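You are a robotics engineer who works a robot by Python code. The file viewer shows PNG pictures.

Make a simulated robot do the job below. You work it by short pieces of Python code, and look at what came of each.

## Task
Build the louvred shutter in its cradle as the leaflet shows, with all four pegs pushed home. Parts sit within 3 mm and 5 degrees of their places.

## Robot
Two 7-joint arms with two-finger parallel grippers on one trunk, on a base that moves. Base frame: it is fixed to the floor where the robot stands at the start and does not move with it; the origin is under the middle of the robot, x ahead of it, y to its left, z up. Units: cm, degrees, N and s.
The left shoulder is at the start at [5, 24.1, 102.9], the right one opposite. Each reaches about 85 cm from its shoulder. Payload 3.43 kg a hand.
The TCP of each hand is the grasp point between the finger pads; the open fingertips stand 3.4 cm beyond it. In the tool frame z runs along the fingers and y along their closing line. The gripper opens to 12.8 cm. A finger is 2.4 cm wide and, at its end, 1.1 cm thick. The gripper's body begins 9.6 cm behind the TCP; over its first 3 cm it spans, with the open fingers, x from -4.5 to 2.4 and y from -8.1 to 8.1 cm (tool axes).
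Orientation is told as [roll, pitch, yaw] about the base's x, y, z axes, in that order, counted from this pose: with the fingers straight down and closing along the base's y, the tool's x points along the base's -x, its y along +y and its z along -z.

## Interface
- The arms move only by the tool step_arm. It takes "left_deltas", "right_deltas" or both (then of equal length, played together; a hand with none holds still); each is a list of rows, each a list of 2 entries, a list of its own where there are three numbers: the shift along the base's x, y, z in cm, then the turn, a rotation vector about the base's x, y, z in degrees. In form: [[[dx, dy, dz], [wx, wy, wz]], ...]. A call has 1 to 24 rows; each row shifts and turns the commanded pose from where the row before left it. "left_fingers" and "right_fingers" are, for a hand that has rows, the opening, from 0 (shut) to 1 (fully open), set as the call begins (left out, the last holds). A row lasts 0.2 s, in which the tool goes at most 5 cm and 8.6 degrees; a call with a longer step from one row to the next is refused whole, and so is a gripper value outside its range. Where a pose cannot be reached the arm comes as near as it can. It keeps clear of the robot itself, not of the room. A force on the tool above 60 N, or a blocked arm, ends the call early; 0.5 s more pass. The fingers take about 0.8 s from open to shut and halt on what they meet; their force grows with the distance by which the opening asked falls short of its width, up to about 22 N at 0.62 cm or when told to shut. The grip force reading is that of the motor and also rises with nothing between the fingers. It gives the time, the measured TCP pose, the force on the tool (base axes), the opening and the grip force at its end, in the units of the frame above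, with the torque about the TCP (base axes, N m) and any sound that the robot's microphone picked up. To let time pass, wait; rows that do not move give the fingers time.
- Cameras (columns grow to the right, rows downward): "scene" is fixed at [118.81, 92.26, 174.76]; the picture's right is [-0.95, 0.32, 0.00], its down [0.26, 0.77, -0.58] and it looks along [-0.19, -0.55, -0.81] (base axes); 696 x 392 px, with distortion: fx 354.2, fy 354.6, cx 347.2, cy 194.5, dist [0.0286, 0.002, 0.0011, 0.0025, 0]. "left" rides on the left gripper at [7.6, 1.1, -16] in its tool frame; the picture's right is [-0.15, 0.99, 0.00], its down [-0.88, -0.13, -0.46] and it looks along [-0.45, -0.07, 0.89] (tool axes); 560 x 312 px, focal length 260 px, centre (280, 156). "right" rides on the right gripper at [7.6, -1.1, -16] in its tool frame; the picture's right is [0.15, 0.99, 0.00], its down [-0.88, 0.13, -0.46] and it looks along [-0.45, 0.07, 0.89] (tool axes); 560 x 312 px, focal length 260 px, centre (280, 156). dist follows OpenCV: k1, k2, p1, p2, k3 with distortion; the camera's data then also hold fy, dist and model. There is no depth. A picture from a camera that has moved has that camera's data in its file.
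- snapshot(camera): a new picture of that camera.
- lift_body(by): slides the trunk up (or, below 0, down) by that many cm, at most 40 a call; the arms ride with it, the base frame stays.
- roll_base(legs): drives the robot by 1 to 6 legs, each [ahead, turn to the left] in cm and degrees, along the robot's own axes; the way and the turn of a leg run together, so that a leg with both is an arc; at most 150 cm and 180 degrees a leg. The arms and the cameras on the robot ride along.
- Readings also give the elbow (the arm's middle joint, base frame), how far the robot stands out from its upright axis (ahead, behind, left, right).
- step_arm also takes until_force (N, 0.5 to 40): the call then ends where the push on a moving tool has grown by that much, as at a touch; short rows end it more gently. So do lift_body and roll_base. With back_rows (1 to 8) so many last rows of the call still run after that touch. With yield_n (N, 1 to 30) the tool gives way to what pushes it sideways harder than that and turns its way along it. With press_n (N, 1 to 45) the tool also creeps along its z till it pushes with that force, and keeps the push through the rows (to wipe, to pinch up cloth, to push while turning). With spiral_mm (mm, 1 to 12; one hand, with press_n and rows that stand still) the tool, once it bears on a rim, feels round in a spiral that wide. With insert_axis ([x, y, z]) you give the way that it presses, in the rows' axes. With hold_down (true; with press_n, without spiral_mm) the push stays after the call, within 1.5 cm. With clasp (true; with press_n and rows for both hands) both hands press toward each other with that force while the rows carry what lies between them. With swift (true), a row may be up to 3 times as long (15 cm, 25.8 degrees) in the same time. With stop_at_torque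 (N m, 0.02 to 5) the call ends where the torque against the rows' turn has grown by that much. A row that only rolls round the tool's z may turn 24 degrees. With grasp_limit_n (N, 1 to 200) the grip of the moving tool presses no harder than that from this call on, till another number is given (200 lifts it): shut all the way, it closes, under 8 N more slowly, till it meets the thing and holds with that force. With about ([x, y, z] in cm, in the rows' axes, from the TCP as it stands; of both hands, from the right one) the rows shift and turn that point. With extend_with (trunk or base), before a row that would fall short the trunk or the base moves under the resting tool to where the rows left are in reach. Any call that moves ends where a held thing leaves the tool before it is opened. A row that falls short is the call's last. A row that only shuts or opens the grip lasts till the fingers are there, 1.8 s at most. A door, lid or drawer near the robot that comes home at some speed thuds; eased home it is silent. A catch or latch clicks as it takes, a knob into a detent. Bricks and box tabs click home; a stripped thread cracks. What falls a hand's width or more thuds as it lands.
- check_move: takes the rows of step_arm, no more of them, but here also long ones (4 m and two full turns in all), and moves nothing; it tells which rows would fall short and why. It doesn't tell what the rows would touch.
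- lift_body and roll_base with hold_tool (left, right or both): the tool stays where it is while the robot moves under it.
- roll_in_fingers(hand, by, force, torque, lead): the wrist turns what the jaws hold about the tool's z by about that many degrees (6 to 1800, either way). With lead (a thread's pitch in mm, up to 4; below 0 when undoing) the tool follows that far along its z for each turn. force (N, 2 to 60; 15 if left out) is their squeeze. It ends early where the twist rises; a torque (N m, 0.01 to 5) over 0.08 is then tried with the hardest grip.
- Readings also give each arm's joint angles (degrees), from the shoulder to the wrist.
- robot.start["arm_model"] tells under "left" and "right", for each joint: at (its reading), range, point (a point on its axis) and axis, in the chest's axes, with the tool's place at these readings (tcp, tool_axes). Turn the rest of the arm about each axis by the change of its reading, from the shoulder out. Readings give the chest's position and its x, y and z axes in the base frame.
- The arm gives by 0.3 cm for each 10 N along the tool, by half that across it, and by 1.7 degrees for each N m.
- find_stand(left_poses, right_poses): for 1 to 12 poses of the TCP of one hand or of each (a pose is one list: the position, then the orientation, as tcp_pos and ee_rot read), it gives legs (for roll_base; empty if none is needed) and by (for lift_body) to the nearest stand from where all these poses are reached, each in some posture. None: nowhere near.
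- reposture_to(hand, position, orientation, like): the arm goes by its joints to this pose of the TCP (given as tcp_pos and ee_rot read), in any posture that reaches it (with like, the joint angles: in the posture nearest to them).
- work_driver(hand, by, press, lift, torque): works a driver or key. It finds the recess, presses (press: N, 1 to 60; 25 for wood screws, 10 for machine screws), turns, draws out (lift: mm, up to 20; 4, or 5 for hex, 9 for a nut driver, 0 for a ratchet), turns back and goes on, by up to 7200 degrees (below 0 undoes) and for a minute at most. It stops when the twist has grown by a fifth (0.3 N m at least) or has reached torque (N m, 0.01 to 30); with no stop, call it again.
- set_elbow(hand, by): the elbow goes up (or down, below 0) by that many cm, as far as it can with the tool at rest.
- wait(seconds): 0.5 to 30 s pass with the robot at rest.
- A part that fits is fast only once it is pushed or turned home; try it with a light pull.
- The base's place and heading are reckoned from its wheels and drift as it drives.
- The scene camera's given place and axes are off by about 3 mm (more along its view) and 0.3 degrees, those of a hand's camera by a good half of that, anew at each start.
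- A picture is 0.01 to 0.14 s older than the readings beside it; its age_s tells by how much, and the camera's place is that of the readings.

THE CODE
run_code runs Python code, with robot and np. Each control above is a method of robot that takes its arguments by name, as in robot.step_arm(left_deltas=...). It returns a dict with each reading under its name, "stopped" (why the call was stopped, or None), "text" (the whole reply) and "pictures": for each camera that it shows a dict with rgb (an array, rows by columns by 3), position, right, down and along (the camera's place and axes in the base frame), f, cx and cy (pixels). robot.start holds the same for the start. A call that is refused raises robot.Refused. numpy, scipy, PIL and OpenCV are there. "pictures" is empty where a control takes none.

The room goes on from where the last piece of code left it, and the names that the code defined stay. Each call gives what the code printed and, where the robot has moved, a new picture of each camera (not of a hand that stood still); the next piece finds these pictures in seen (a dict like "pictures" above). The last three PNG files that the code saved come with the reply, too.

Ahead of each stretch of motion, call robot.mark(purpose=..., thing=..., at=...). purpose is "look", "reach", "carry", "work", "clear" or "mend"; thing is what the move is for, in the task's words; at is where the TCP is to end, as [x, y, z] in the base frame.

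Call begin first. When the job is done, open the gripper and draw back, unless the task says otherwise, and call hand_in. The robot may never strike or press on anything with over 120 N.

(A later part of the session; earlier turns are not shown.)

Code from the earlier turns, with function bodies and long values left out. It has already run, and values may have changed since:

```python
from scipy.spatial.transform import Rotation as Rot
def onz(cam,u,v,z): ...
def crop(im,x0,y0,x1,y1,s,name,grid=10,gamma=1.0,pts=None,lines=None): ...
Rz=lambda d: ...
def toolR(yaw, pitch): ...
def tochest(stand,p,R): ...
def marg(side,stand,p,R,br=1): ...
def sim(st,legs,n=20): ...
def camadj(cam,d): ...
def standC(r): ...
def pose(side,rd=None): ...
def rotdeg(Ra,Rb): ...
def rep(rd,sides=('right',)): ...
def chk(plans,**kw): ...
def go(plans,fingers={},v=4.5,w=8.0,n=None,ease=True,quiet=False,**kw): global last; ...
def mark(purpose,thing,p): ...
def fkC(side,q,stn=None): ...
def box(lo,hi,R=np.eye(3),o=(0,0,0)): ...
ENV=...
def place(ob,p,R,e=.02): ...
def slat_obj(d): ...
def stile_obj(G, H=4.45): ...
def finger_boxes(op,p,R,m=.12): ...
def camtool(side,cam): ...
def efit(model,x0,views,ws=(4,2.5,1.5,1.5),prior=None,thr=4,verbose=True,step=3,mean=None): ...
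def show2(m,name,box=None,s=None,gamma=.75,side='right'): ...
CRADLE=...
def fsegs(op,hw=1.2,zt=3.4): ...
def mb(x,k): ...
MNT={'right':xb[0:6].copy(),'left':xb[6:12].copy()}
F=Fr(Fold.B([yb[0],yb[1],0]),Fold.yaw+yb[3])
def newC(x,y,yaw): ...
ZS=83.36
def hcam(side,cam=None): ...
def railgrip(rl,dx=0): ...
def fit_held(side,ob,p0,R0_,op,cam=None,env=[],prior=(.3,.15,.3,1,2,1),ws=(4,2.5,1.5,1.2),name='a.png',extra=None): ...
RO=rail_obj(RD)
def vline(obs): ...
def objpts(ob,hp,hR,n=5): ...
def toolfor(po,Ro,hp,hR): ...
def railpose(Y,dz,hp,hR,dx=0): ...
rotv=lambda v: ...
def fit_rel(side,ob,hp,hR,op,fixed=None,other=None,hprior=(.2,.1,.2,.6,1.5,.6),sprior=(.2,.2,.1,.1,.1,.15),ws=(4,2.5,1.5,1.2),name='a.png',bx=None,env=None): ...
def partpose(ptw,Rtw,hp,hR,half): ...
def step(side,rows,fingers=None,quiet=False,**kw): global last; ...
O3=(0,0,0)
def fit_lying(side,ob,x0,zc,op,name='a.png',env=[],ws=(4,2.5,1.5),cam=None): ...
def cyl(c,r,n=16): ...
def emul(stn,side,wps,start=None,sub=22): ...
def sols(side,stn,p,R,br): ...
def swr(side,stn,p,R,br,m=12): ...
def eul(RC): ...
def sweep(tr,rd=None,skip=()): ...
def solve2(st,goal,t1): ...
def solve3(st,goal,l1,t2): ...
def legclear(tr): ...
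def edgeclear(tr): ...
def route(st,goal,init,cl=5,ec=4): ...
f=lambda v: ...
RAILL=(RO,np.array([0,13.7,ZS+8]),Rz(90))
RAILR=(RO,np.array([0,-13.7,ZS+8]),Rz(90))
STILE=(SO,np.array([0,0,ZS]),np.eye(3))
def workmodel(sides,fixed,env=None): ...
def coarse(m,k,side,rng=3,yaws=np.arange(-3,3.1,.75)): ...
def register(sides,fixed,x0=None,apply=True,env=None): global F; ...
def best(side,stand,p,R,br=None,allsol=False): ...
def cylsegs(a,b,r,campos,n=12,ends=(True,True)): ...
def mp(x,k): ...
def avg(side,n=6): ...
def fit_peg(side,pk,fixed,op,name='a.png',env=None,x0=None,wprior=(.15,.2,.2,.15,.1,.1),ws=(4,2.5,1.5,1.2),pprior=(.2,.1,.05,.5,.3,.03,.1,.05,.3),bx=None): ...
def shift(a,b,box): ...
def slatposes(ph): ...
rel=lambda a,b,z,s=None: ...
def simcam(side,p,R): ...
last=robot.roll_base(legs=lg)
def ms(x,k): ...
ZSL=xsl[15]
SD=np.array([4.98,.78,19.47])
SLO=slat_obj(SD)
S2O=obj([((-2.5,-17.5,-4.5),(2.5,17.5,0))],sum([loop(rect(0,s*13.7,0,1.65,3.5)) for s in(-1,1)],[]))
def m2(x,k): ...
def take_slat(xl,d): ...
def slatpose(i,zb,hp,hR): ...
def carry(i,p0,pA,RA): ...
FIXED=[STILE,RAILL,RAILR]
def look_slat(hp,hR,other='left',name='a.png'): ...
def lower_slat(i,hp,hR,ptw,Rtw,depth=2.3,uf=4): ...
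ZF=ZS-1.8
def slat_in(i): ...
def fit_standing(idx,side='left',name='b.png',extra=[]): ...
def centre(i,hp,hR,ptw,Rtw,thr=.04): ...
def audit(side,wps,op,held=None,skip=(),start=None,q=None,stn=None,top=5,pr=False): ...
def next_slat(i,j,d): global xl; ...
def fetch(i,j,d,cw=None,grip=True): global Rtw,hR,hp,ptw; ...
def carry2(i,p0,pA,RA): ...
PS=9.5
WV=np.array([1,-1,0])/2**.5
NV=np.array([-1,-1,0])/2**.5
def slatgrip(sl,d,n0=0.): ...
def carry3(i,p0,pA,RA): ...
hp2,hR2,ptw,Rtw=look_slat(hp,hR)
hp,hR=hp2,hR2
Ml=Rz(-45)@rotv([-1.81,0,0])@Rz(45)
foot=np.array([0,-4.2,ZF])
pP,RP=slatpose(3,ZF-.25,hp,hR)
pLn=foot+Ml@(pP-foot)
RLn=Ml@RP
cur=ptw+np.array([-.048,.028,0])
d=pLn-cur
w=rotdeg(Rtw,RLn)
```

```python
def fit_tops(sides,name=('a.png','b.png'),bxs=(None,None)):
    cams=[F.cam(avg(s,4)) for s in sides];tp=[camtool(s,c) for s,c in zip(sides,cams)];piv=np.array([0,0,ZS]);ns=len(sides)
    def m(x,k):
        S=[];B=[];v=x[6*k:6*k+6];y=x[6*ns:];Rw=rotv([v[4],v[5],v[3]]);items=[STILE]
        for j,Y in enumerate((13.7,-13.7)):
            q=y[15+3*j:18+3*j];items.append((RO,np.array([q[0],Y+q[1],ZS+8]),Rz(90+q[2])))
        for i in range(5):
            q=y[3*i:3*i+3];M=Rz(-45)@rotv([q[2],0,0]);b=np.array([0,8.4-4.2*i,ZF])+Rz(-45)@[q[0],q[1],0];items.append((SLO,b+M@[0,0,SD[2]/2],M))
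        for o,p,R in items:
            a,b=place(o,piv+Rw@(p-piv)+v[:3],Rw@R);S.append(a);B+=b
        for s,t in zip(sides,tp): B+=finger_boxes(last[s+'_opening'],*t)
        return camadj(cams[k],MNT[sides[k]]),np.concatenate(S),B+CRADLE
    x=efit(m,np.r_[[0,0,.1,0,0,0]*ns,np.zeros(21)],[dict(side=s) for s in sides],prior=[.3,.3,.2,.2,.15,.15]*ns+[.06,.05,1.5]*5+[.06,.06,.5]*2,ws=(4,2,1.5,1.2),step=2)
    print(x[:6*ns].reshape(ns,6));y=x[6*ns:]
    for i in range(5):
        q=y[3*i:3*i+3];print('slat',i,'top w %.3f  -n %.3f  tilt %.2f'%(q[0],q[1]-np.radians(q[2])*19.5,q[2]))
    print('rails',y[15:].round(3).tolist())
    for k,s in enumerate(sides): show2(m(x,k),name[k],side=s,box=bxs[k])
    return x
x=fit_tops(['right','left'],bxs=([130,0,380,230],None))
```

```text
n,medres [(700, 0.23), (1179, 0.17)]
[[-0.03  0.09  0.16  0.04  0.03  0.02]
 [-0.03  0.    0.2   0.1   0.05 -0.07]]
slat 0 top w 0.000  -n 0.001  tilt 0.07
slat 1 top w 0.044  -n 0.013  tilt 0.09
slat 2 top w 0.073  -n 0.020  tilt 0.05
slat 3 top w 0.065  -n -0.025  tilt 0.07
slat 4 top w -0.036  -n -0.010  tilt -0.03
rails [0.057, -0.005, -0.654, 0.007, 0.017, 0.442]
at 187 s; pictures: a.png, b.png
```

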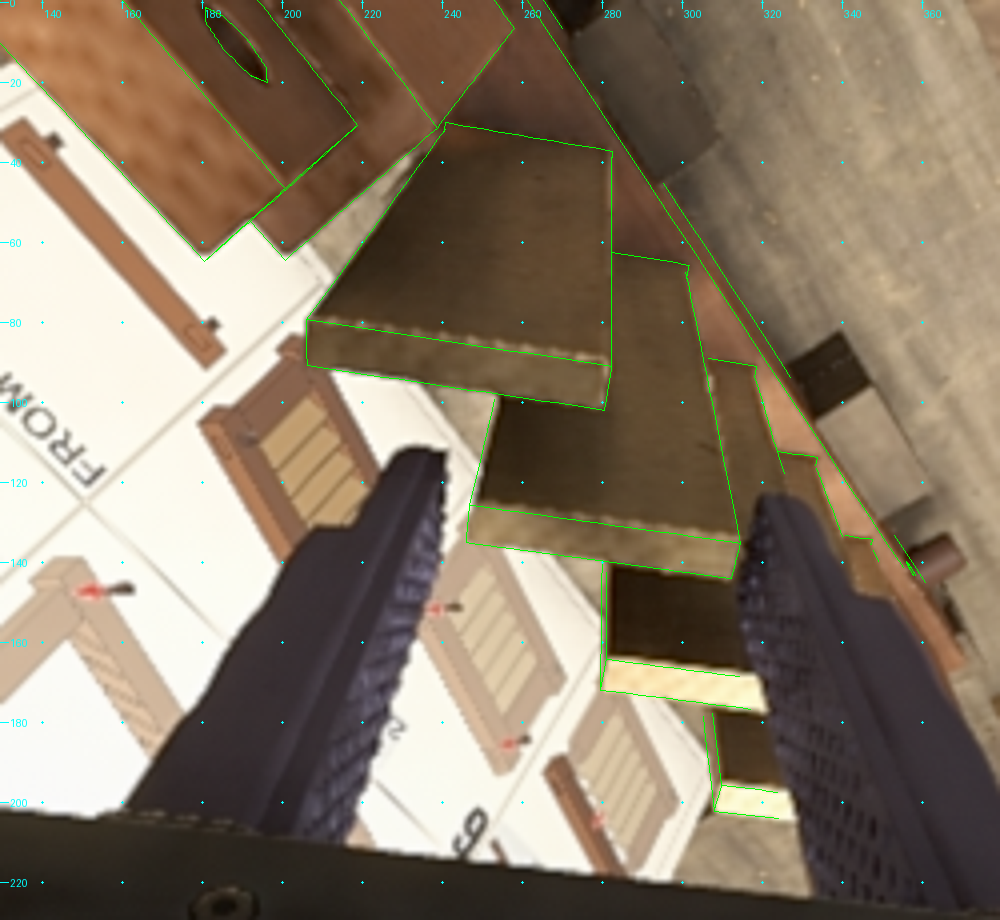

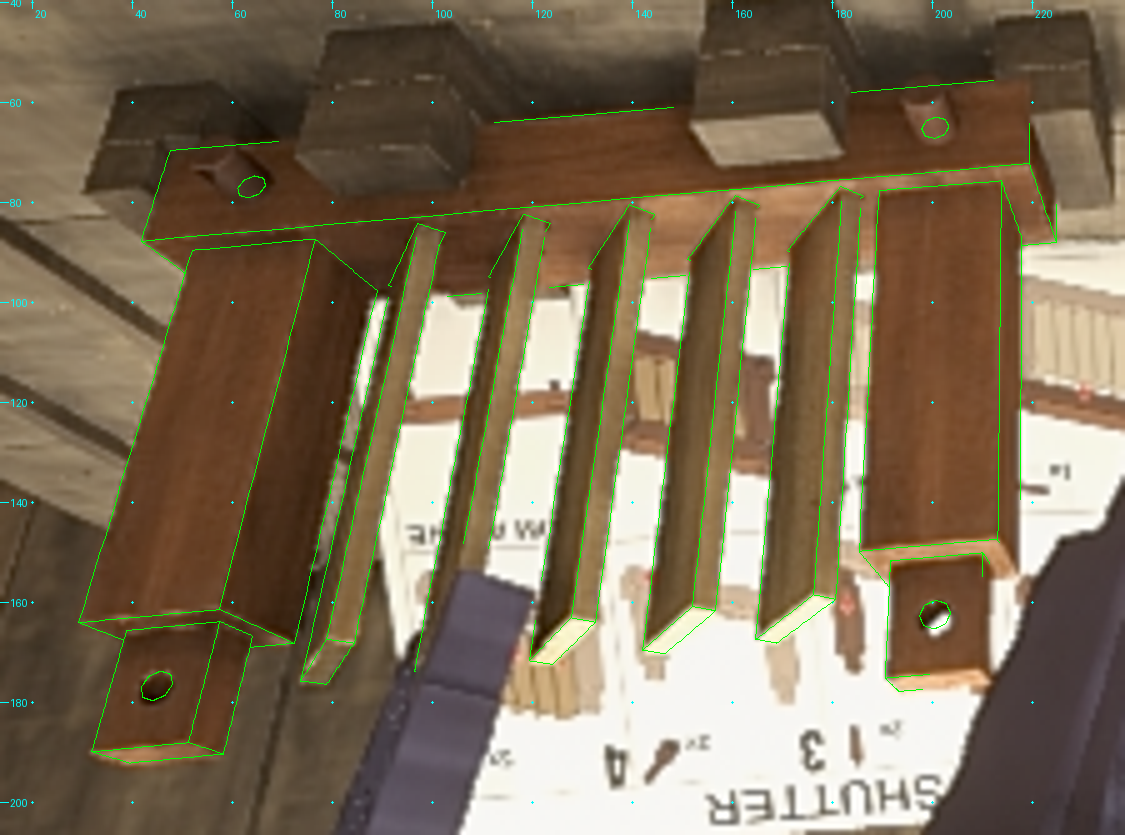

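```python
import inspect
print(list(ENV.keys()))
print(pose('right'),pose('left'),standC(last))
```

```text
['table', 'wall', 'leaflet', 'leafbase', 'stile', 'blkL', 'blkR', 'endL', 'endR', 'stile2', 'pegs', 'railL', 'tenL', 'railR', 'tenR', 'peg1', 'peg2', 'st0', 'st1', 'st2', 'st3', 'st4']
(array([ -0.01,  -4.24, 102.92]), array([[-0.69, -0.71,  0.09],
       [-0.71,  0.7 ,  0.1 ],
       [-0.13,  0.01, -0.99]])) (array([-27.33,  27.26, 112.59]), array([[-0.76, -0.1 ,  0.64],
       [-0.08,  1.  ,  0.06],
       [-0.65, -0.  , -0.76]])) (np.float64(-43.78493285554588), np.float64(-27.229370405441514), np.float64(35.26401941686676), 110.7)
at 187 s; pictures: none, as the robot has not moved
```

```python
for k,v in ENV.items(): print(k,v[0].round(1),v[2].round(1), np.round(Rot.from_matrix(v[1]).as_euler('ZYX',degrees=True),0))
```

```text
table [13.8  0.1 74. ] [27.2 52.1  2. ] [0. 0. 0.]
wall [ 50.8   0.  110. ] [  9.2 150.  110. ] [0. 0. 0.]
leaflet [19.   0.5 88.4] [ 0.3 21.2 15.2] [-4. 31.  0.]
leafbase [20.9  0.4 75.3] [10.  21.2  0.3] [-4.  0.  0.]
stile [ 0.   0.  81.2] [ 2.5 17.5  2.2] [0. 0. 0.]
blkL [ 0.   7.5 78.5] [5.  2.5 3.5] [0. 0. 0.]
blkR [ 0.  -7.5 78.5] [5.  2.5 3.5] [0. 0. 0.]
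endL [ 0.  18.8 78.2] [3.  1.2 3.2] [0. 0. 0.]
endR [  0.  -18.8  78.2] [3.  1.2 3.2] [0. 0. 0.]
stile2 [36.3  0.7 78.2] [ 2.5 17.5  2.2] [1. 0. 0.]
pegs [-4.  37.8 77.5] [ 2.3 11.2  1.5] [0. 0. 0.]
railL [ 0.  13.7 91.4] [1.8 2.5 8.1] [0. 0. 0.]
tenL [  0.   13.7 101.4] [0.8 1.7 2.5] [0. 0. 0.]
railR [  0.  -13.7  91.4] [1.8 2.5 8.1] [0. 0. 0.]
tenR [  0.  -13.7 101.4] [0.8 1.7 2.5] [0. 0. 0.]
peg1 [-3.5 13.7 81.1] [1.  0.9 0.9] [0. 0. 0.]
peg2 [ -3.5 -13.7  81.1] [1.  0.9 0.9] [0. 0. 0.]
st0 [ 0.   8.4 91.3] [2.5 0.4 9.8] [-45.   0.   0.]
st1 [ 0.   4.2 91.3] [2.5 0.4 9.8] [-45.   0.   0.]
st2 [ 0.   0.  91.3] [2.5 0.4 9.8] [-45.   0.   0.]
st3 [ 0.  -4.2 91.3] [2.5 0.4 9.8] [-45.   0.   0.]
st4 [ 0.  -8.4 91.3] [2.5 0.4 9.8] [-45.   0.   0.]
at 187 s; pictures: none, as the robot has not moved
```

```python
avg('scene',6);avg('left',6)
from PIL import Image
Image.fromarray(seen['scene']['rgb'].astype(np.uint8)).resize((1392,784),Image.LANCZOS).save('a.png')
Image.fromarray(seen['left']['rgb'].astype(np.uint8)).resize((1120,624),Image.LANCZOS).save('b.png')
```

```text
at 187 s; pictures: a.png, b.png
```

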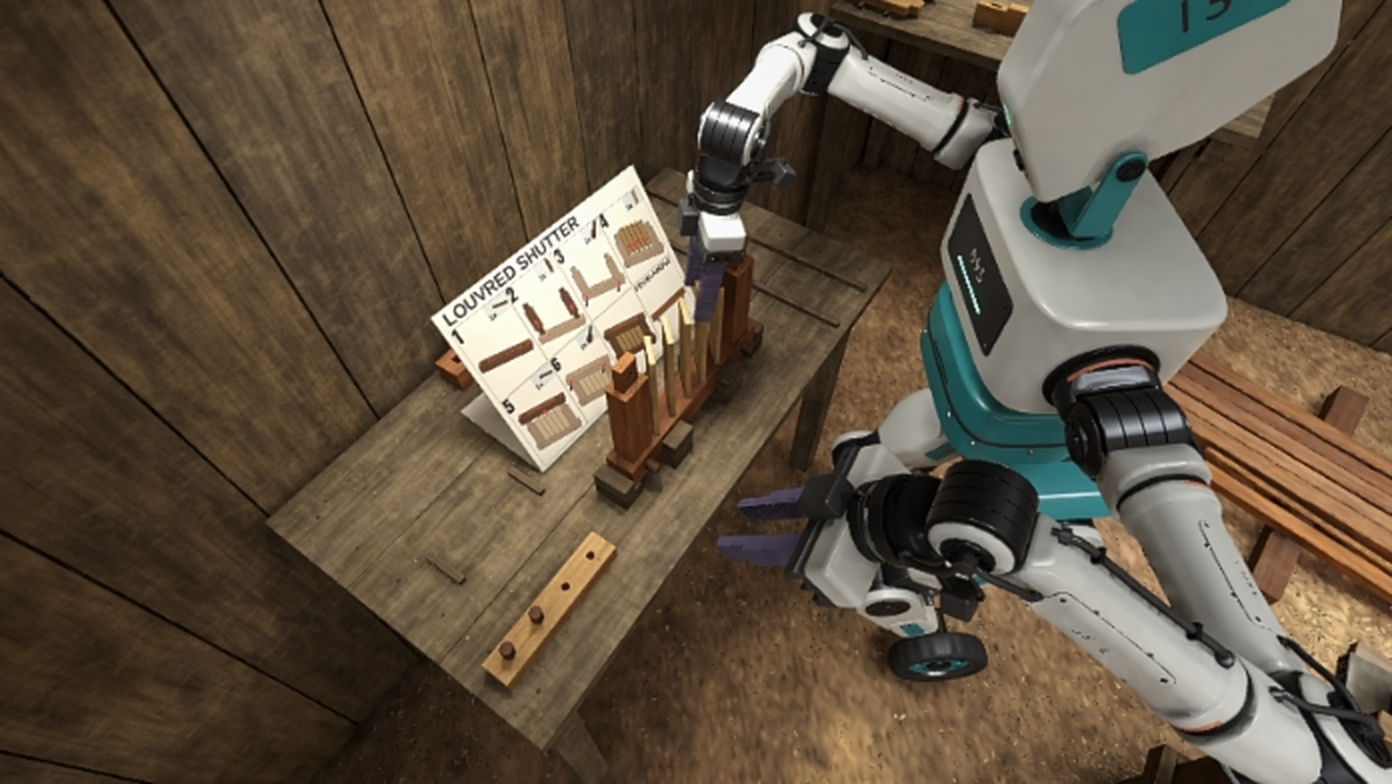

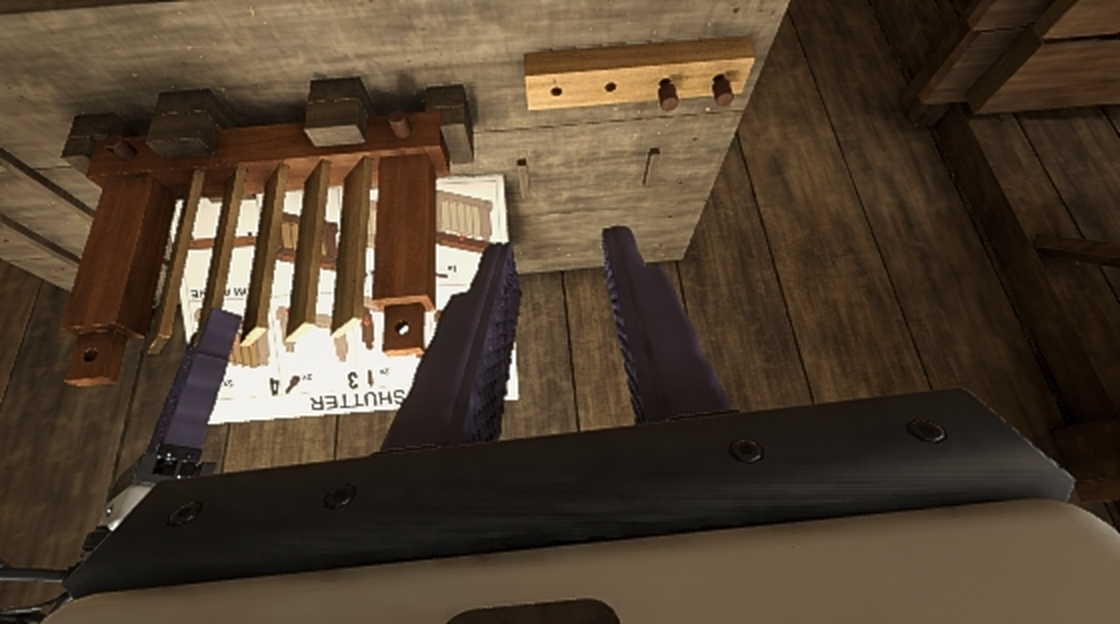

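```python
for s in ('left','right'):
    print(s,[ (j['range']) for j in robot.start['arm_model'][s]['joints']] if 'joints' in robot.start['arm_model'][s] else robot.start['arm_model'][s])
for s in ('left','right'):
    print(s,fkC(s,last[s+'_joint angles'])[2].round(1), last[s+'_joint angles'])
print(last['text'])
sc=F.cam(seen['scene'])
for nm,(u,v) in {'strip1a':(745,241),'strip1b':(865,288),'strip2a':(750,292),'strip2b':(838,324),'l1a':(510,473),'l1b':(543,492),'l2a':(430,559),'l2b':(463,581),'cornerBR':(655,172),'cornerFR':(890,268)}.items():
    print(nm,onz(sc,u/2-.25,v/2-.25,76.4).round(1))
```

```text
left {'at': [115.06, 30.23, -84.11, 77.65, -71.72, 112.08, -127.84], 'range': [[-66.0, 170.0], [-23.0, 147.0], [-147.0, 147.0], [2.0, 144.0], [-164.0, 164.0], [-115.0, 115.0], [-172.0, 172.0]], 'point': [[5.0, 17.68, 0.0], [5.0, 24.12, 0.0], [12.28, 28.8, 3.4], [30.08, 38.01, 11.95], [36.89, 32.33, 16.15], [48.48, 17.4, 23.83], [48.49, 17.41, 18.33]], 'axis': [[0.0, -1.0, 0.0], [-0.4236, 0.0, 0.9059], [-0.7826, -0.5035, -0.3659], [0.4682, -0.0887, -0.8792], [-0.5681, 0.7318, -0.3764], [0.7895, 0.6137, 0.0017], [-0.0016, -0.0006, 1.0]], 'slides': [False, False, False, False, False, False, False], 'tcp': [48.52, 17.42, 0.23], 'tool_axes': [[-1.0, -0.0003, -0.0016], [-0.0003, 1.0, 0.0006], [0.0016, 0.0006, -1.0]]}
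right {'at': [100.23, 34.31, -67.98, 101.05, -75.11, 115.16, -108.27], 'range': [[-66.0, 170.0], [-23.0, 147.0], [-147.0, 147.0], [2.0, 144.0], [-164.0, 164.0], [-115.0, 115.0], [-172.0, 172.0]], 'point': [[5.0, -17.67, 0.0], [5.0, -24.11, 0.0], [12.56, -29.36, 1.36], [31.1, -40.06, 5.47], [35.58, -32.62, 10.01], [41.37, -15.08, 18.69], [41.37, -15.08, 13.19]], 'axis': [[0.0, -1.0, 0.0], [0.1775, 0.0, -0.9841], [0.8129, -0.5636, 0.1466], [-0.3725, -0.3097, 0.8748], [0.2835, 0.8596, 0.425], [-0.9497, 0.3131, 0.0002], [-0.0003, -0.0001, -1.0]], 'slides': [False, False, False, False, False, False, False], 'tcp': [41.36, -15.08, -4.91], 'tool_axes': [[-1.0, -0.0003, 0.0003], [-0.0003, 1.0, -0.0001], [-0.0003, -0.0001, -1.0]]}
left [[-49.9  -9.9 110.7]
 [-53.6  -4.6 110.7]
 [-58.7   3.  112.2]
 [-68.9  21.7 116.8]
 [-60.8  24.3 121.6]
 [-42.5  25.9 130.6]
 [-39.   26.2 126.4]] [167.7, 80.5, -135.2, 110.4, 112.0, -75.7, 0.3]
right [[-29.5 -38.8 110.7]
 [-25.8 -44.  110.7]
 [-17.2 -42.2 113.6]
 [  2.5 -36.  120.8]
 [  2.3 -26.4 123. ]
 [ -2.   -6.7 126.3]
 [ -1.5  -6.2 120.9]] [110.0, 21.9, -88.8, 87.3, -77.9, 94.7, -123.8]
t: 187.3
left_tcp_pos: [102.29, 68.03, 112.59]
left_ee_rot: [-0.3, -40.2, -46.5]
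left_force: [-0.9, 0.5, 0.3]
left_ft_torque: [-0.02, 0.0, -0.01]
left_opening: 3.49
left_grasp_force: 0.1
left_joint angles: [167.7, 80.5, -135.2, 110.4, 112.0, -75.7, 0.3]
left_elbow: [72.56, 97.32, 116.8]
right_tcp_pos: [94.17, 27.13, 102.92]
right_ee_rot: [0.5, -7.5, -6.6]
right_force: [-0.2, -0.3, 0.5]
right_ft_torque: [0.01, 0.01, 0.02]
right_opening: 5.92
right_grasp_force: 0.1
right_joint angles: [110.0, 21.9, -88.8, 87.3, -77.9, 94.7, -123.8]
right_elbow: [71.16, 5.98, 120.67]
right joints allow a turn about the tool's z of: [320.0, -50.0]
trunk travel left (down, up): [-27.8, 12.3]
robot x, y, heading: [48.94, 47.29, -16.9]
stands out: [52.4, 28.0, 60.8, 39.7]
chest position: [49.16, 47.6, 110.7]
chest axes: [[0.9578, -0.2876, 0.0001], [0.2876, 0.9578, 0.0], [-0.0001, 0.0001, 1.0]]
strip1a [ 14.3 -40.5  76.4]
strip1b [-11.5 -41.8  76.4]
strip2a [  6.3 -29.   76.4]
strip2b [-11.3 -30.9  76.4]
l1a [18.  25.3 76.4]
l1b [11.5 25.1 76.4]
l2a [18.2 42.3 76.4]
l2b [11.8 42.1 76.4]
cornerBR [ 42.  -48.5  76.4]
cornerFR [-13.3 -49.3  76.4]
at 187 s; pictures: none, as the robot has not moved
```

```python
import itertools,time
t0=time.time()
V_=toolR(0,0);H_=toolR(0,90)
def dW(side,stn,p,R):
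    pc,Rc=tochest(stn,p,R);return np.linalg.norm(pc-23.6*Rc[:,2]-np.array([5,24.12 if side=='left' else -24.12,0]))
res=[]
for x,y,h,z in itertools.product((-62,-59,-56,-53),(-12,-8,-4,0,4),(0,8,16,24),(110.7,116,121)):
    stn=(x,y,h,z)
    d1=dW('left',stn,(-4.11,46.04,83.85),V_)
    d2=dW('right',stn,(0,0,110),toolR(90,0));d2b=dW('right',stn,(0,0,110),toolR(90,20))
    d3=dW('left',stn,(-11.4,13.7,101.6),H_)
    if d1<59 and d2b<57 and d3>24.5: res.append((stn,round(d1,1),round(d2,1),round(d2b,1),round(d3,1)))
print(len(res))
out=[]
for stn,*d in res:
    m=[marg('left',stn,np.array(p),R) for p,R in [((-11.4,13.7,101.6),H_),((-11.4,-13.7,101.6),H_),((-6.3,-13.7,101.6),H_),((-4.11,46.04,83.85),V_)]]
    out.append((min(m),stn,d,np.round(m)))
    if time.time()-t0>100:break
out.sort(key=lambda a:-a[0])
for o in out[:25]:print(o)
```

```text
39
(np.float64(11.596592943106828), (-56, -4, 8, 121), [np.float64(58.0), np.float64(56.3), np.float64(52.6), np.float64(28.3)], array([12., 13., 13., 41.]))
(np.float64(9.345741713691353), (-56, 0, 0, 121), [np.float64(53.5), np.float64(57.8), np.float64(54.6), np.float64(27.2)], array([ 9., 11., 12., 43.]))
(np.float64(7.5524959357651085), (-53, -4, 16, 121), [np.float64(58.4), np.float64(50.5), np.float64(46.5), np.float64(28.6)], array([12.,  9.,  8., 40.]))
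(np.float64(7.47180493315264), (-53, -4, 8, 121), [np.float64(55.4), np.float64(53.8), np.float64(49.9), np.float64(26.3)], array([ 7., 13., 13., 42.]))
(np.float64(6.706677097830152), (-56, -4, 0, 121), [np.float64(55.3), np.float64(59.6), np.float64(55.9), np.float64(26.0)], array([ 7., 19., 20., 42.]))
(np.float64(5.918184334585675), (-53, 0, 0, 121), [np.float64(50.9), np.float64(55.2), np.float64(51.8), np.float64(25.6)], array([ 6., 11., 12., 43.]))
(np.float64(5.912750039684283), (-53, -8, 8, 121), [np.float64(57.3), np.float64(55.9), np.float64(51.5), np.float64(25.6)], array([ 6., 21., 21., 42.]))
(np.float64(5.728862283622675), (-53, 0, 8, 121), [np.float64(53.7), np.float64(51.9), np.float64(48.5), np.float64(27.6)], array([10.,  6.,  6., 43.]))
(np.float64(5.6853012294838265), (-53, -4, 16, 116), [np.float64(57.4), np.float64(52.0), np.float64(48.0), np.float64(25.5)], array([ 6.,  6.,  6., 37.]))
(np.float64(5.343771895693948), (-56, 0, 8, 121), [np.float64(56.3), np.float64(54.5), np.float64(51.3), np.float64(29.5)], array([14.,  6.,  5., 42.]))
(np.float64(4.997039851263992), (-56, -4, 8, 116), [np.float64(57.0), np.float64(57.7), np.float64(53.9), np.float64(25.1)], array([ 5., 11., 12., 37.]))
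(np.float64(4.411158557374108), (-59, 0, 8, 116), [np.float64(58.1), np.float64(58.5), np.float64(55.3), np.float64(28.8)], array([13.,  5.,  4., 37.]))
(np.float64(4.2748803291761135), (-56, 0, 8, 116), [np.float64(55.3), np.float64(55.9), np.float64(52.6), np.float64(26.5)], array([ 8.,  4.,  5., 38.]))
(np.float64(4.269948128591665), (-59, 4, 0, 121), [np.float64(54.7), np.float64(59.0), np.float64(56.4), np.float64(30.7)], array([17.,  4.,  4., 42.]))
(np.float64(3.9997390653926175), (-56, 4, 0, 121), [np.float64(52.0), np.float64(56.3), np.float64(53.6), np.float64(29.0)], array([13.,  4.,  4., 43.]))
(np.float64(3.531036201076546), (-53, 4, 0, 121), [np.float64(49.3), np.float64(53.5), np.float64(50.7), np.float64(27.4)], array([10.,  4.,  4., 43.]))
(np.float64(2.8511712553620896), (-56, 4, 0, 116), [np.float64(50.9), np.float64(57.6), np.float64(54.8), np.float64(25.9)], array([ 7.,  3.,  4., 39.]))
(np.float64(0.13465388507924558), (-53, 0, 16, 121), [np.float64(56.7), np.float64(48.6), np.float64(45.2), np.float64(29.8)], array([15.,  2.,  0., 42.]))
(-1, (-59, 4, 8, 110.7), [np.float64(56.2), np.float64(58.8), np.float64(56.2), np.float64(28.4)], array([12., -1., -1., 34.]))
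(-1, (-59, 4, 8, 116), [np.float64(56.7), np.float64(57.0), np.float64(54.4), np.float64(30.5)], array([16., -1., -1., 37.]))
(-1, (-59, 4, 8, 121), [np.float64(57.7), np.float64(55.6), np.float64(53.1), np.float64(33.2)], array([22., -1., -1., 41.]))
(-1, (-56, 0, 16, 110.7), [np.float64(58.0), np.float64(54.6), np.float64(51.3), np.float64(26.9)], array([ 9., -1., -1., 35.]))
(-1, (-56, 0, 16, 116), [np.float64(58.5), np.float64(52.6), np.float64(49.3), np.float64(29.1)], array([13., -1., -1., 36.]))
(-1, (-56, 4, 8, 110.7), [np.float64(53.3), np.float64(56.3), np.float64(53.5), np.float64(26.1)], array([ 7., -1., -1., 33.]))
(-1, (-56, 4, 8, 116), [np.float64(53.9), np.float64(54.3), np.float64(51.6), np.float64(28.4)], array([12., -1., -1., 38.]))
at 187 s; pictures: none, as the robot has not moved
```

```python
ENV['gussR']=box((15,-11.8,76),(26.5,-11.2,90));ENV['gussRb']=box((15,-11.8,76),(28,-11.2,80))
ENV['leafbase']=box((-10,-21.2,-.15),(10,21.2,.15),Rz(-4),(20.4,.4,76.2))
FIXED=[STILE,RAILL,RAILR]+[slat_in(i) for i in range(5)]
st=standC(last)
poses={'pre':((30,-28,93),toolR(-90,-30)),'g1':((33.2,-14.5,81),toolR(-90,-20)),'g1b':((33.2,-16.5,80),toolR(-90,-45)),'drag':((31,-42,81),toolR(-90,-20)),'re':((32.6,-28,80),toolR(-90,0)),'lift':((32,-29,112),toolR(-90,0)),'y1':((18,-30,112),toolR(-150,0)),'y2':((5,-30,112),toolR(-235,0))}
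for leg in [(6,3),(9,0),(9,8),(7,14)]:
    tr=sim(st[:3],[leg]);print(leg,tr[-1].round(1),round(edgeclear(tr),1),round(legclear(tr),1))
    for z in (110.7,121):
        stn=(*tr[-1],z)
        print('  z',z,{k:(int(marg('right',stn,np.array(p),R)),int(dW('right',stn,p,R))) for k,(p,R) in poses.items()})
stn=(*sim(st[:3],[(9,8)])[-1],110.7)
for k,(p,R) in poses.items(): print(k,swr('right',stn,np.array(p),R,1))
Bp=(-56.5,-4,7,121)
for z in (110,103): print(swr('right',Bp,np.array([0,0,z]),toolR(90,0),1))
```

```text
(6, 3) [-39.  -23.6  38.3] 8.4 10.7
  z 110.7 {'pre': (41, 50), 'g1': (47, 56), 'g1b': (55, 55), 'drag': (44, 52), 're': (36, 54), 'lift': (8, 58), 'y1': (9, 46), 'y2': (4, 36)}
  z 121 {'pre': (49, 50), 'g1': (37, 58), 'g1b': (36, 58), 'drag': (56, 55), 're': (45, 56), 'lift': (16, 55), 'y1': (12, 41), 'y2': (13, 30)}
(9, 0) [-36.4 -22.   35.3] 6.1 9.5
  z 110.7 {'pre': (41, 48), 'g1': (46, 54), 'g1b': (61, 53), 'drag': (45, 51), 're': (37, 52), 'lift': (9, 57), 'y1': (9, 45), 'y2': (4, 35)}
  z 121 {'pre': (49, 49), 'g1': (47, 56), 'g1b': (46, 57), 'drag': (57, 53), 're': (45, 54), 'lift': (17, 53), 'y1': (12, 40), 'y2': (13, 28)}
(9, 8) [-36.8 -21.5  43.3] 5.9 10.4
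  z 110.7 {'pre': (47, 46), 'g1': (46, 52), 'g1b': (65, 51), 'drag': (49, 50), 're': (37, 50), 'lift': (6, 55), 'y1': (-1, 43), 'y2': (-1, 33)}
  z 121 {'pre': (55, 47), 'g1': (57, 54), 'g1b': (54, 55), 'drag': (59, 52), 're': (46, 52), 'lift': (11, 51), 'y1': (12, 38), 'y2': (8, 26)}
(7, 14) [-38.6 -22.5  49.3] 7.5 11.2
  z 110.7 {'pre': (45, 47), 'g1': (47, 52), 'g1b': (65, 52), 'drag': (44, 51), 're': (37, 50), 'lift': (1, 55), 'y1': (-1, 43), 'y2': (-1, 33)}
  z 121 {'pre': (49, 47), 'g1': (58, 54), 'g1b': (53, 55), 'drag': (54, 53), 're': (47, 53), 'lift': (11, 51), 'y1': (12, 38), 'y2': (6, 26)}
pre 50..130 [6, 99, -11, 87, -56, 68, -57]
g1 30..120 [75, 63, -81, 71, -81, 68, -42]
g1b 0..120 [64, 74, -82, 72, -46, 48, -73]
drag 50..140 [46, 97, -67, 77, -59, 65, -76]
re 60..110 [89, 71, -102, 77, -87, 77, -42]
lift -
y1 -
y2 -
90..140 [114, 0, -113, 49, -58, 90, 141]
80..140 [104, 3, -106, 55, -70, 86, 145]
at 187 s; pictures: none, as the robot has not moved
```

```python
mark('clear','slat',pose('right')[0]+[0,0,10.3])
last=robot.lift_body(by=10.3);rep(last,('right','left'))
st=standC(last);tr=sim(st[:3],[(8,0)]);sweep(tr)
if not last['stopped'] and pose('right')[0][2]>112:
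    mark('reach','top stile',(33.2,-14.5,81))
    last=robot.roll_base(legs=[[8,0]]);rep(last,('right','left'))
print(standC(last))
```

```text
right t 189.1 p [  0.13  -3.99 113.14] ypr [45.56  7.5   0.5 ] F [0.55 0.71 0.8 ] T [ 0.01  0.01 -0.01] open 5.92 0.0 q [111, 22, -90, 87, -77, 94, -124] elb [  2. -36. 131.] chest z 120.92
left t 189.1 p [-27.36  27.31 122.74] ypr [ 5.56 40.3  -0.3 ] F [-0.89 -0.33 -0.1 ] T [-0.02  0.02  0.01] open 3.49 0.1 q [168, 80, -136, 110, 112, -76, 0] elb [-69.  22. 127.] chest z 120.92
[(('right', 'tip', 'tenR'), (7.5, 0)), (('right', 'tip', 'st3'), (8.5, 0)), (('right', 'tip', 'st1'), (8.6, 16)), (('right', 'tip', 'st2'), (8.6, 11)), (('right', 'tip', 'st4'), (8.8, 0))]
leg clearance,Xmin,Xmax,Ymin,Ymax {'kneeR': (14.5, -14.0, -7.0, -29.0, -25.0), 'kneeL': (41.9, -36.0, -29.0, 2.0, 6.0), 'wheelRf': (9.8, -25.0, -18.0, -43.0, -39.0), 'wheelLf': (56.1, -53.0, -46.0, -4.0, 1.0), 'hipR': (14.4, -30.0, -23.0, -43.0, -39.0), 'hipL': (54.4, -54.0, -48.0, -9.0, -4.0), 'backL': (61.2, -75.0, -69.0, -31.0, -26.0), 'backR': (41.6, -58.0, -51.0, -56.0, -51.0)}
right t 190.5 p [  6.61   0.61 113.17] ypr [45.76  7.6   0.6 ] F [0.99 0.62 0.4 ] T [-0.01  0.02  0.02] open 5.92 0.1 q [111, 22, -90, 87, -77, 94, -124] elb [  9. -31. 131.] chest z 120.92
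left t 190.5 p [-21.    31.93 122.85] ypr [ 5.86 40.3  -0.4 ] F [0.46 0.27 0.9 ] T [ 0.   -0.01  0.  ] open 3.49 0.1 q [168, 80, -136, 110, 112, -76, 0] elb [-62.  26. 127.] chest z 120.92
(np.float64(-37.178626489302616), np.float64(-22.52208709175263), np.float64(35.564019416866756), 120.92)
at 190 s; pictures: scene, right, left
```

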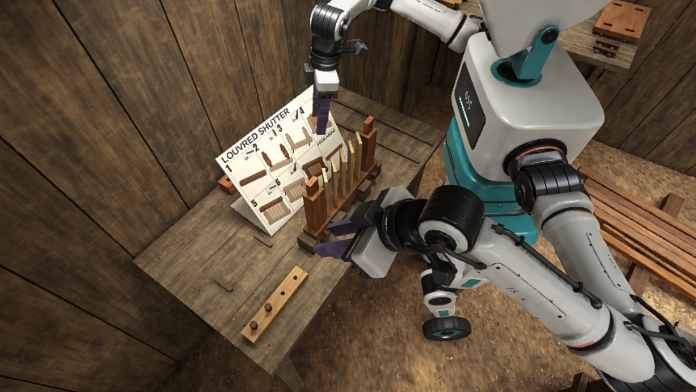

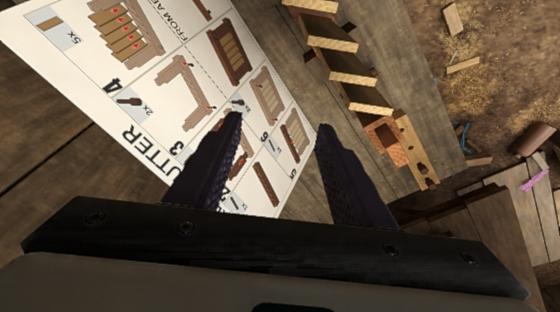

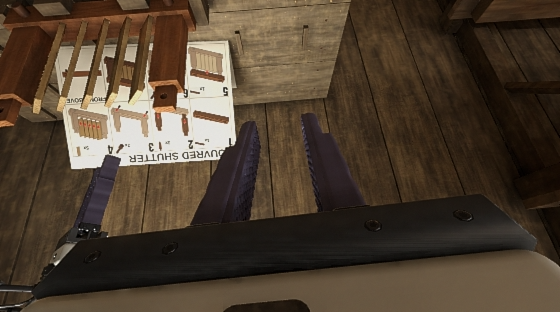

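```python
avg('left',6);avg('right',6)
x=register(['left','right'],FIXED,x0=np.zeros(6))
im=np.rot90(seen['right']['rgb'][0:230,0:340],2)
Image.fromarray(im.clip(0,255).astype(np.uint8)).resize((1360,920),Image.LANCZOS).save('c.png')
print(standC(last))
```

```text
n,medres [(1165, 0.23), (327, 0.4)]
reg [-0.09 -0.35 -0.02  0.01 -0.03  0.02] [0.01 0.01 0.01 0.03 0.03 0.04]
(np.float64(-37.096337803888446), np.float64(-22.169503636943173), np.float64(35.55697917902681), 120.92)
at 190 s; pictures: a.png, b.png, c.png
```

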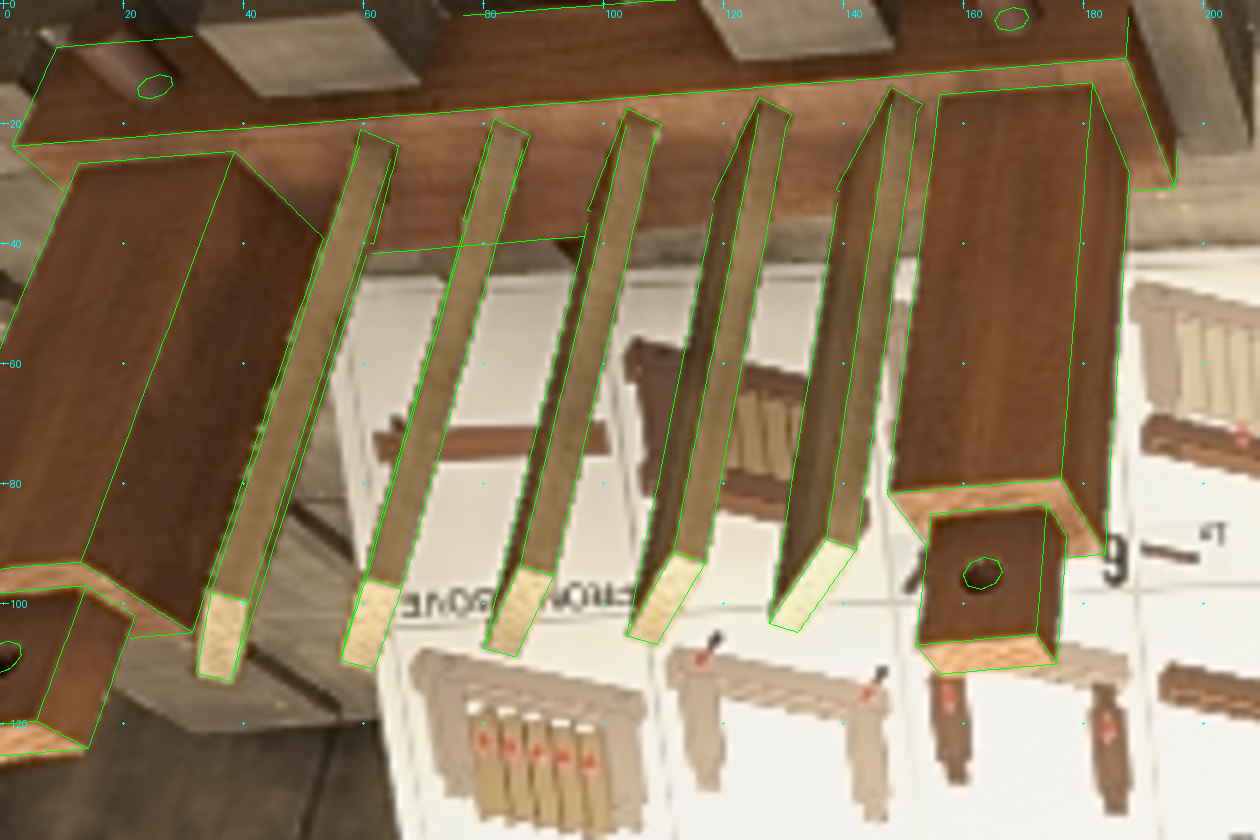

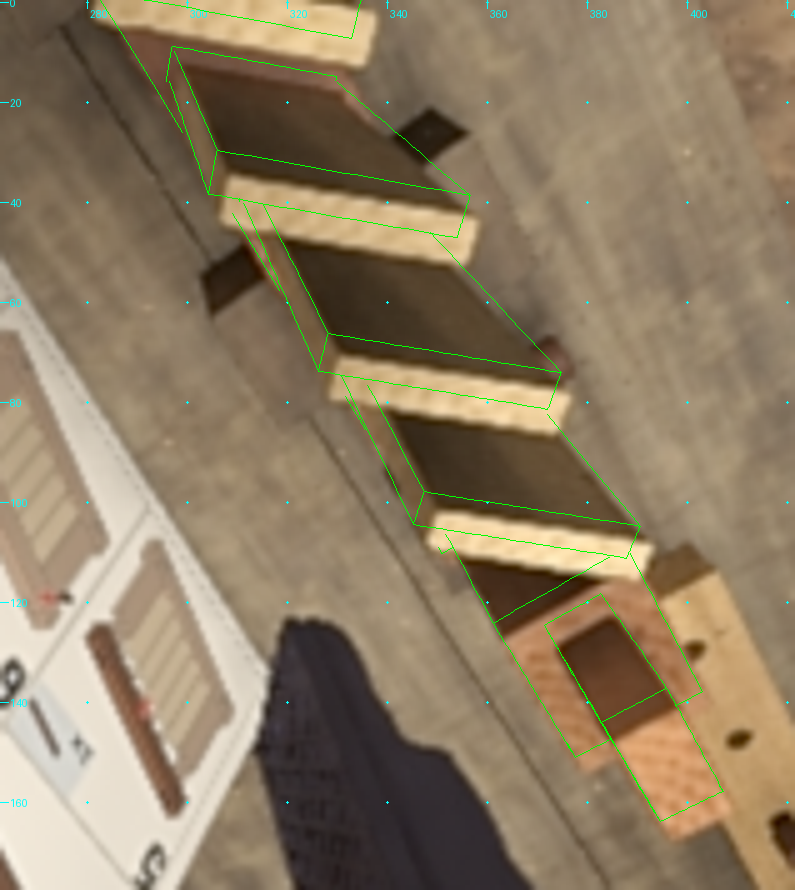

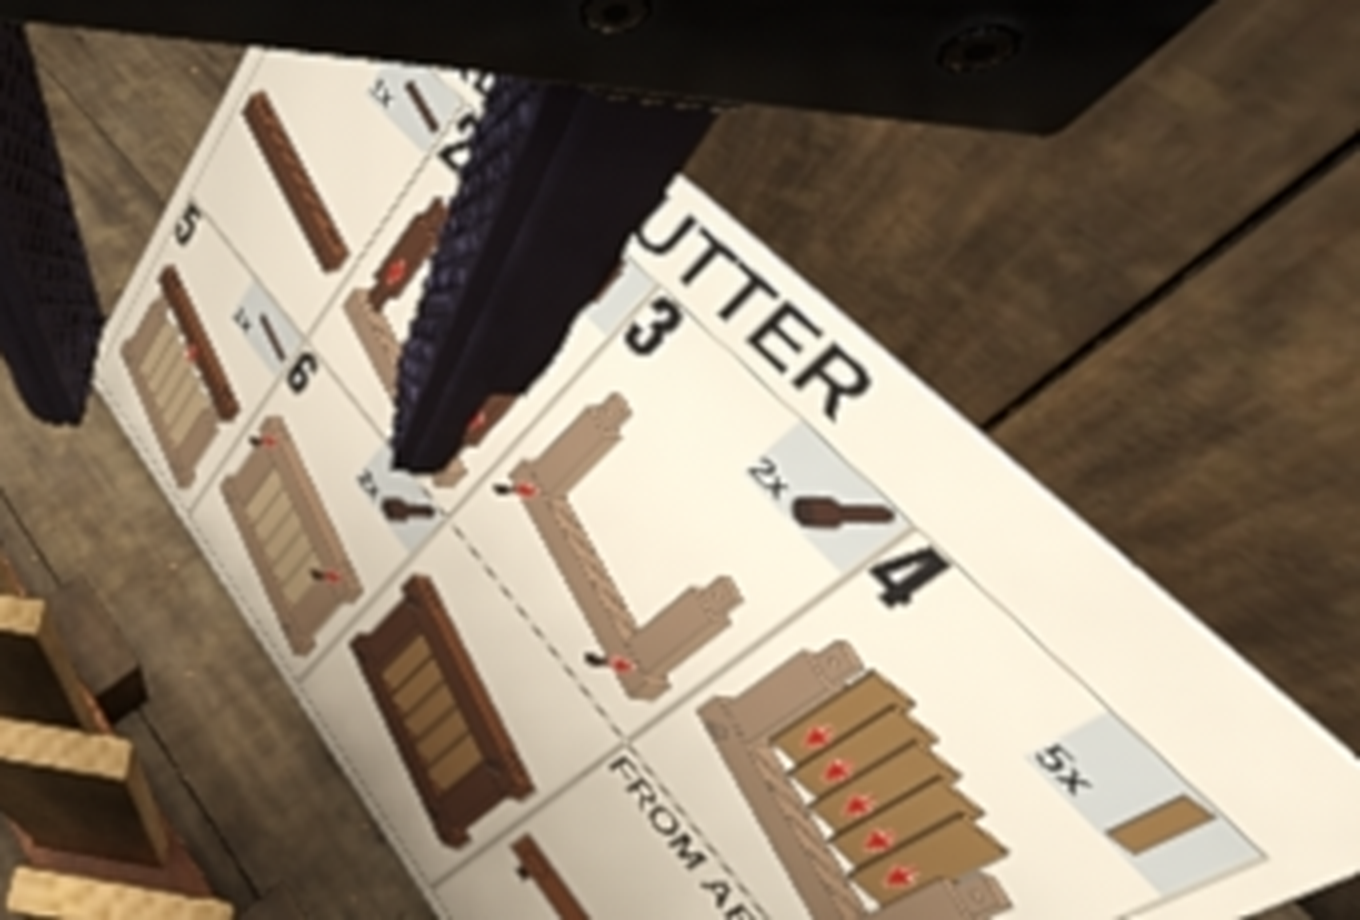

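```python
wp=[(np.array([14,-18,111.]),toolR(-15,0)),(np.array([25,-30,101.]),toolR(-70,-15)),(np.array([31,-26,89.]),toolR(-90,-28))]
audit('right',wp,5.9);chk({'right':wp})
```

```text
steps 38 margins [35, 34, 31, 29, 28, 28, 28, 27, 23, 23, 25, 23, 22, 24, 27, 31, 37, 43, 49, 53] q end [ 78.  69. -94.  74. -65.  58. -60.]
[(('body', 'wall'), (2.4, 38)), (('tip', 'leaflet'), (3.8, 26)), (('back', 'wall'), (5.0, 38)), (('wrist', 'wall'), (5.0, 38)), (('fing', 'wall'), (5.5, 38))]
rows 20
every row is in reach
at 190 s; pictures: scene
```

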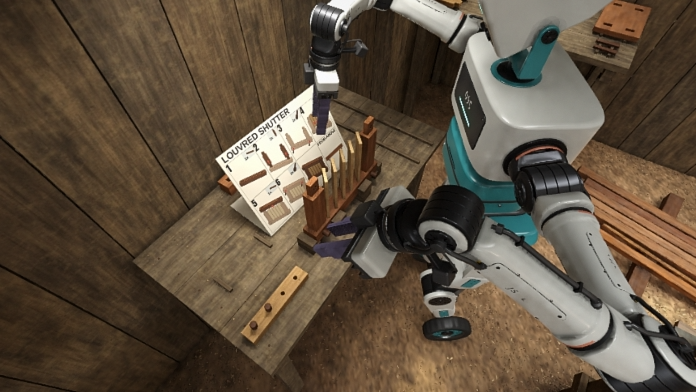

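```python
wp=[(np.array([14,-19,111.]),toolR(-15,0)),(np.array([24.5,-31,101.]),toolR(-70,-15)),(np.array([30.3,-26.5,89.]),toolR(-90,-28))]
mark('reach','top stile',(33.2,-14.5,81))
go({'right':wp})
avg('right',6)
crop(seen['right']['rgb'],0,0,560,312,2,'a.png',gamma=.6,grid=40)
```

```text
right t 194.9 p [ 30.21 -26.54  89.13] ypr [-90.04 -27.8   -0.1 ] F [0.54 0.21 0.1 ] T [ 0.   -0.01 -0.02] open 5.92 0.1 q [85, 70, -105, 76, -61, 55, -60] elb [  7. -55. 119.] chest z 121.01
  > right joints allow a turn about the tool's z of: [240.0, -110.0]
at 195 s; pictures: scene, right, a.png
```

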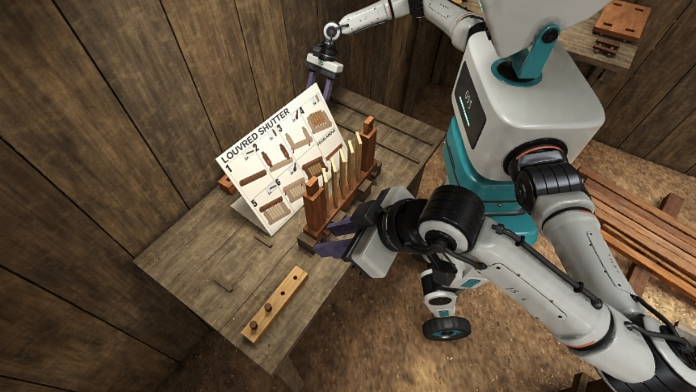

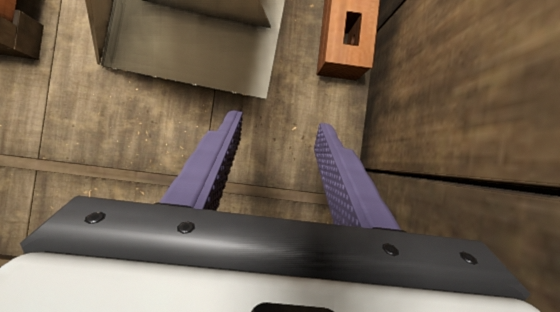

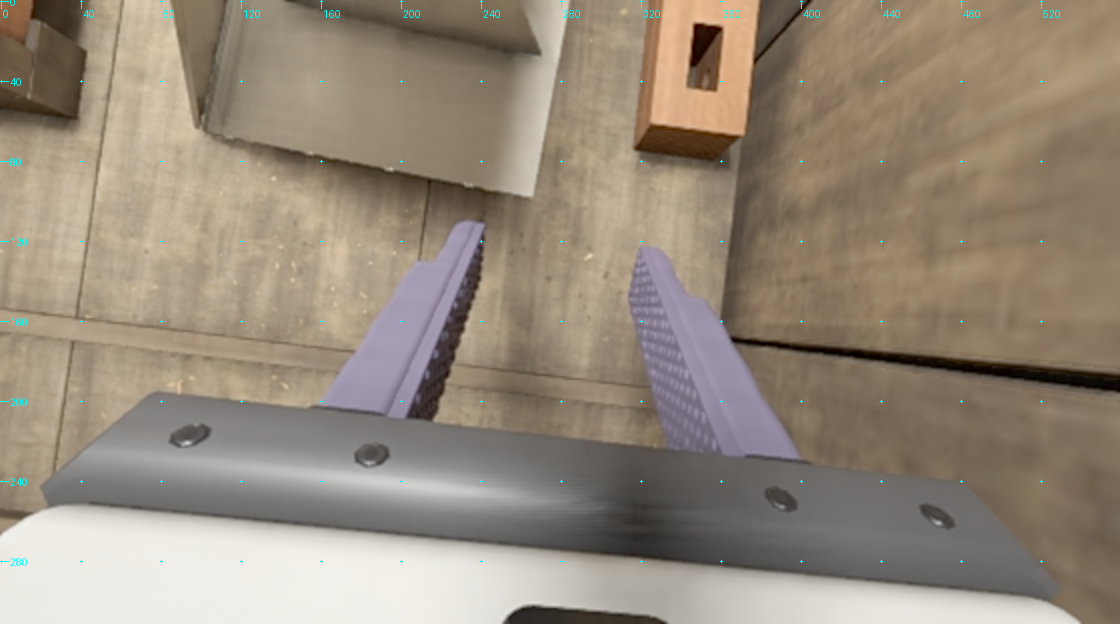

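```python
c=hcam('right');print(c['position'])
crop(seen['right']['rgb'],240,0,420,130,8,'a.png',gamma=.55,grid=10)
crop(seen['right']['rgb'],330,120,560,260,6,'c.png',gamma=.45,grid=10)
print(S2O[1],len(S2O[0]))
def m(x,k):
    s,b=place(S2O,np.array([36.34,.67,80.5])+x[:3],Rz(1.2+x[3]))
    return c,s,b+[ENV['table']]
x=efit(m,np.zeros(4),[dict(side='right')],prior=[1,1,.15,1],ws=(8,4,2.5,1.5,1.2),step=2);print(x,efit.sd)
show2(m(x,0),'b.png',side='right',gamma=.6)
for nm,(u,v,z) in {'gusset':(270,27,76.3),'base':(265,98,76.3),'edge1':(369,80,76),'edge2':(365,125,76),'edge3':(361,160,76)}.items(): print(nm,onz(c,u,v,z))
```

```text
[ 29.21 -27.26 106.71]
[((-2.5, -17.5, -4.5), (2.5, 17.5, 0))] 20
n,medres [(141, 0.1)]
[ 0.08  0.32 -0.07 -0.18] [0.05 0.03 0.06 0.18]
gusset [ 28.09 -11.89  76.3 ]
base [ 28.58 -20.26  76.3 ]
edge1 [ 40.79 -16.21  76.  ]
edge2 [ 40.98 -21.71  76.  ]
edge3 [ 41.03 -25.98  76.  ]
at 195 s; pictures: a.png, c.png, b.png
```

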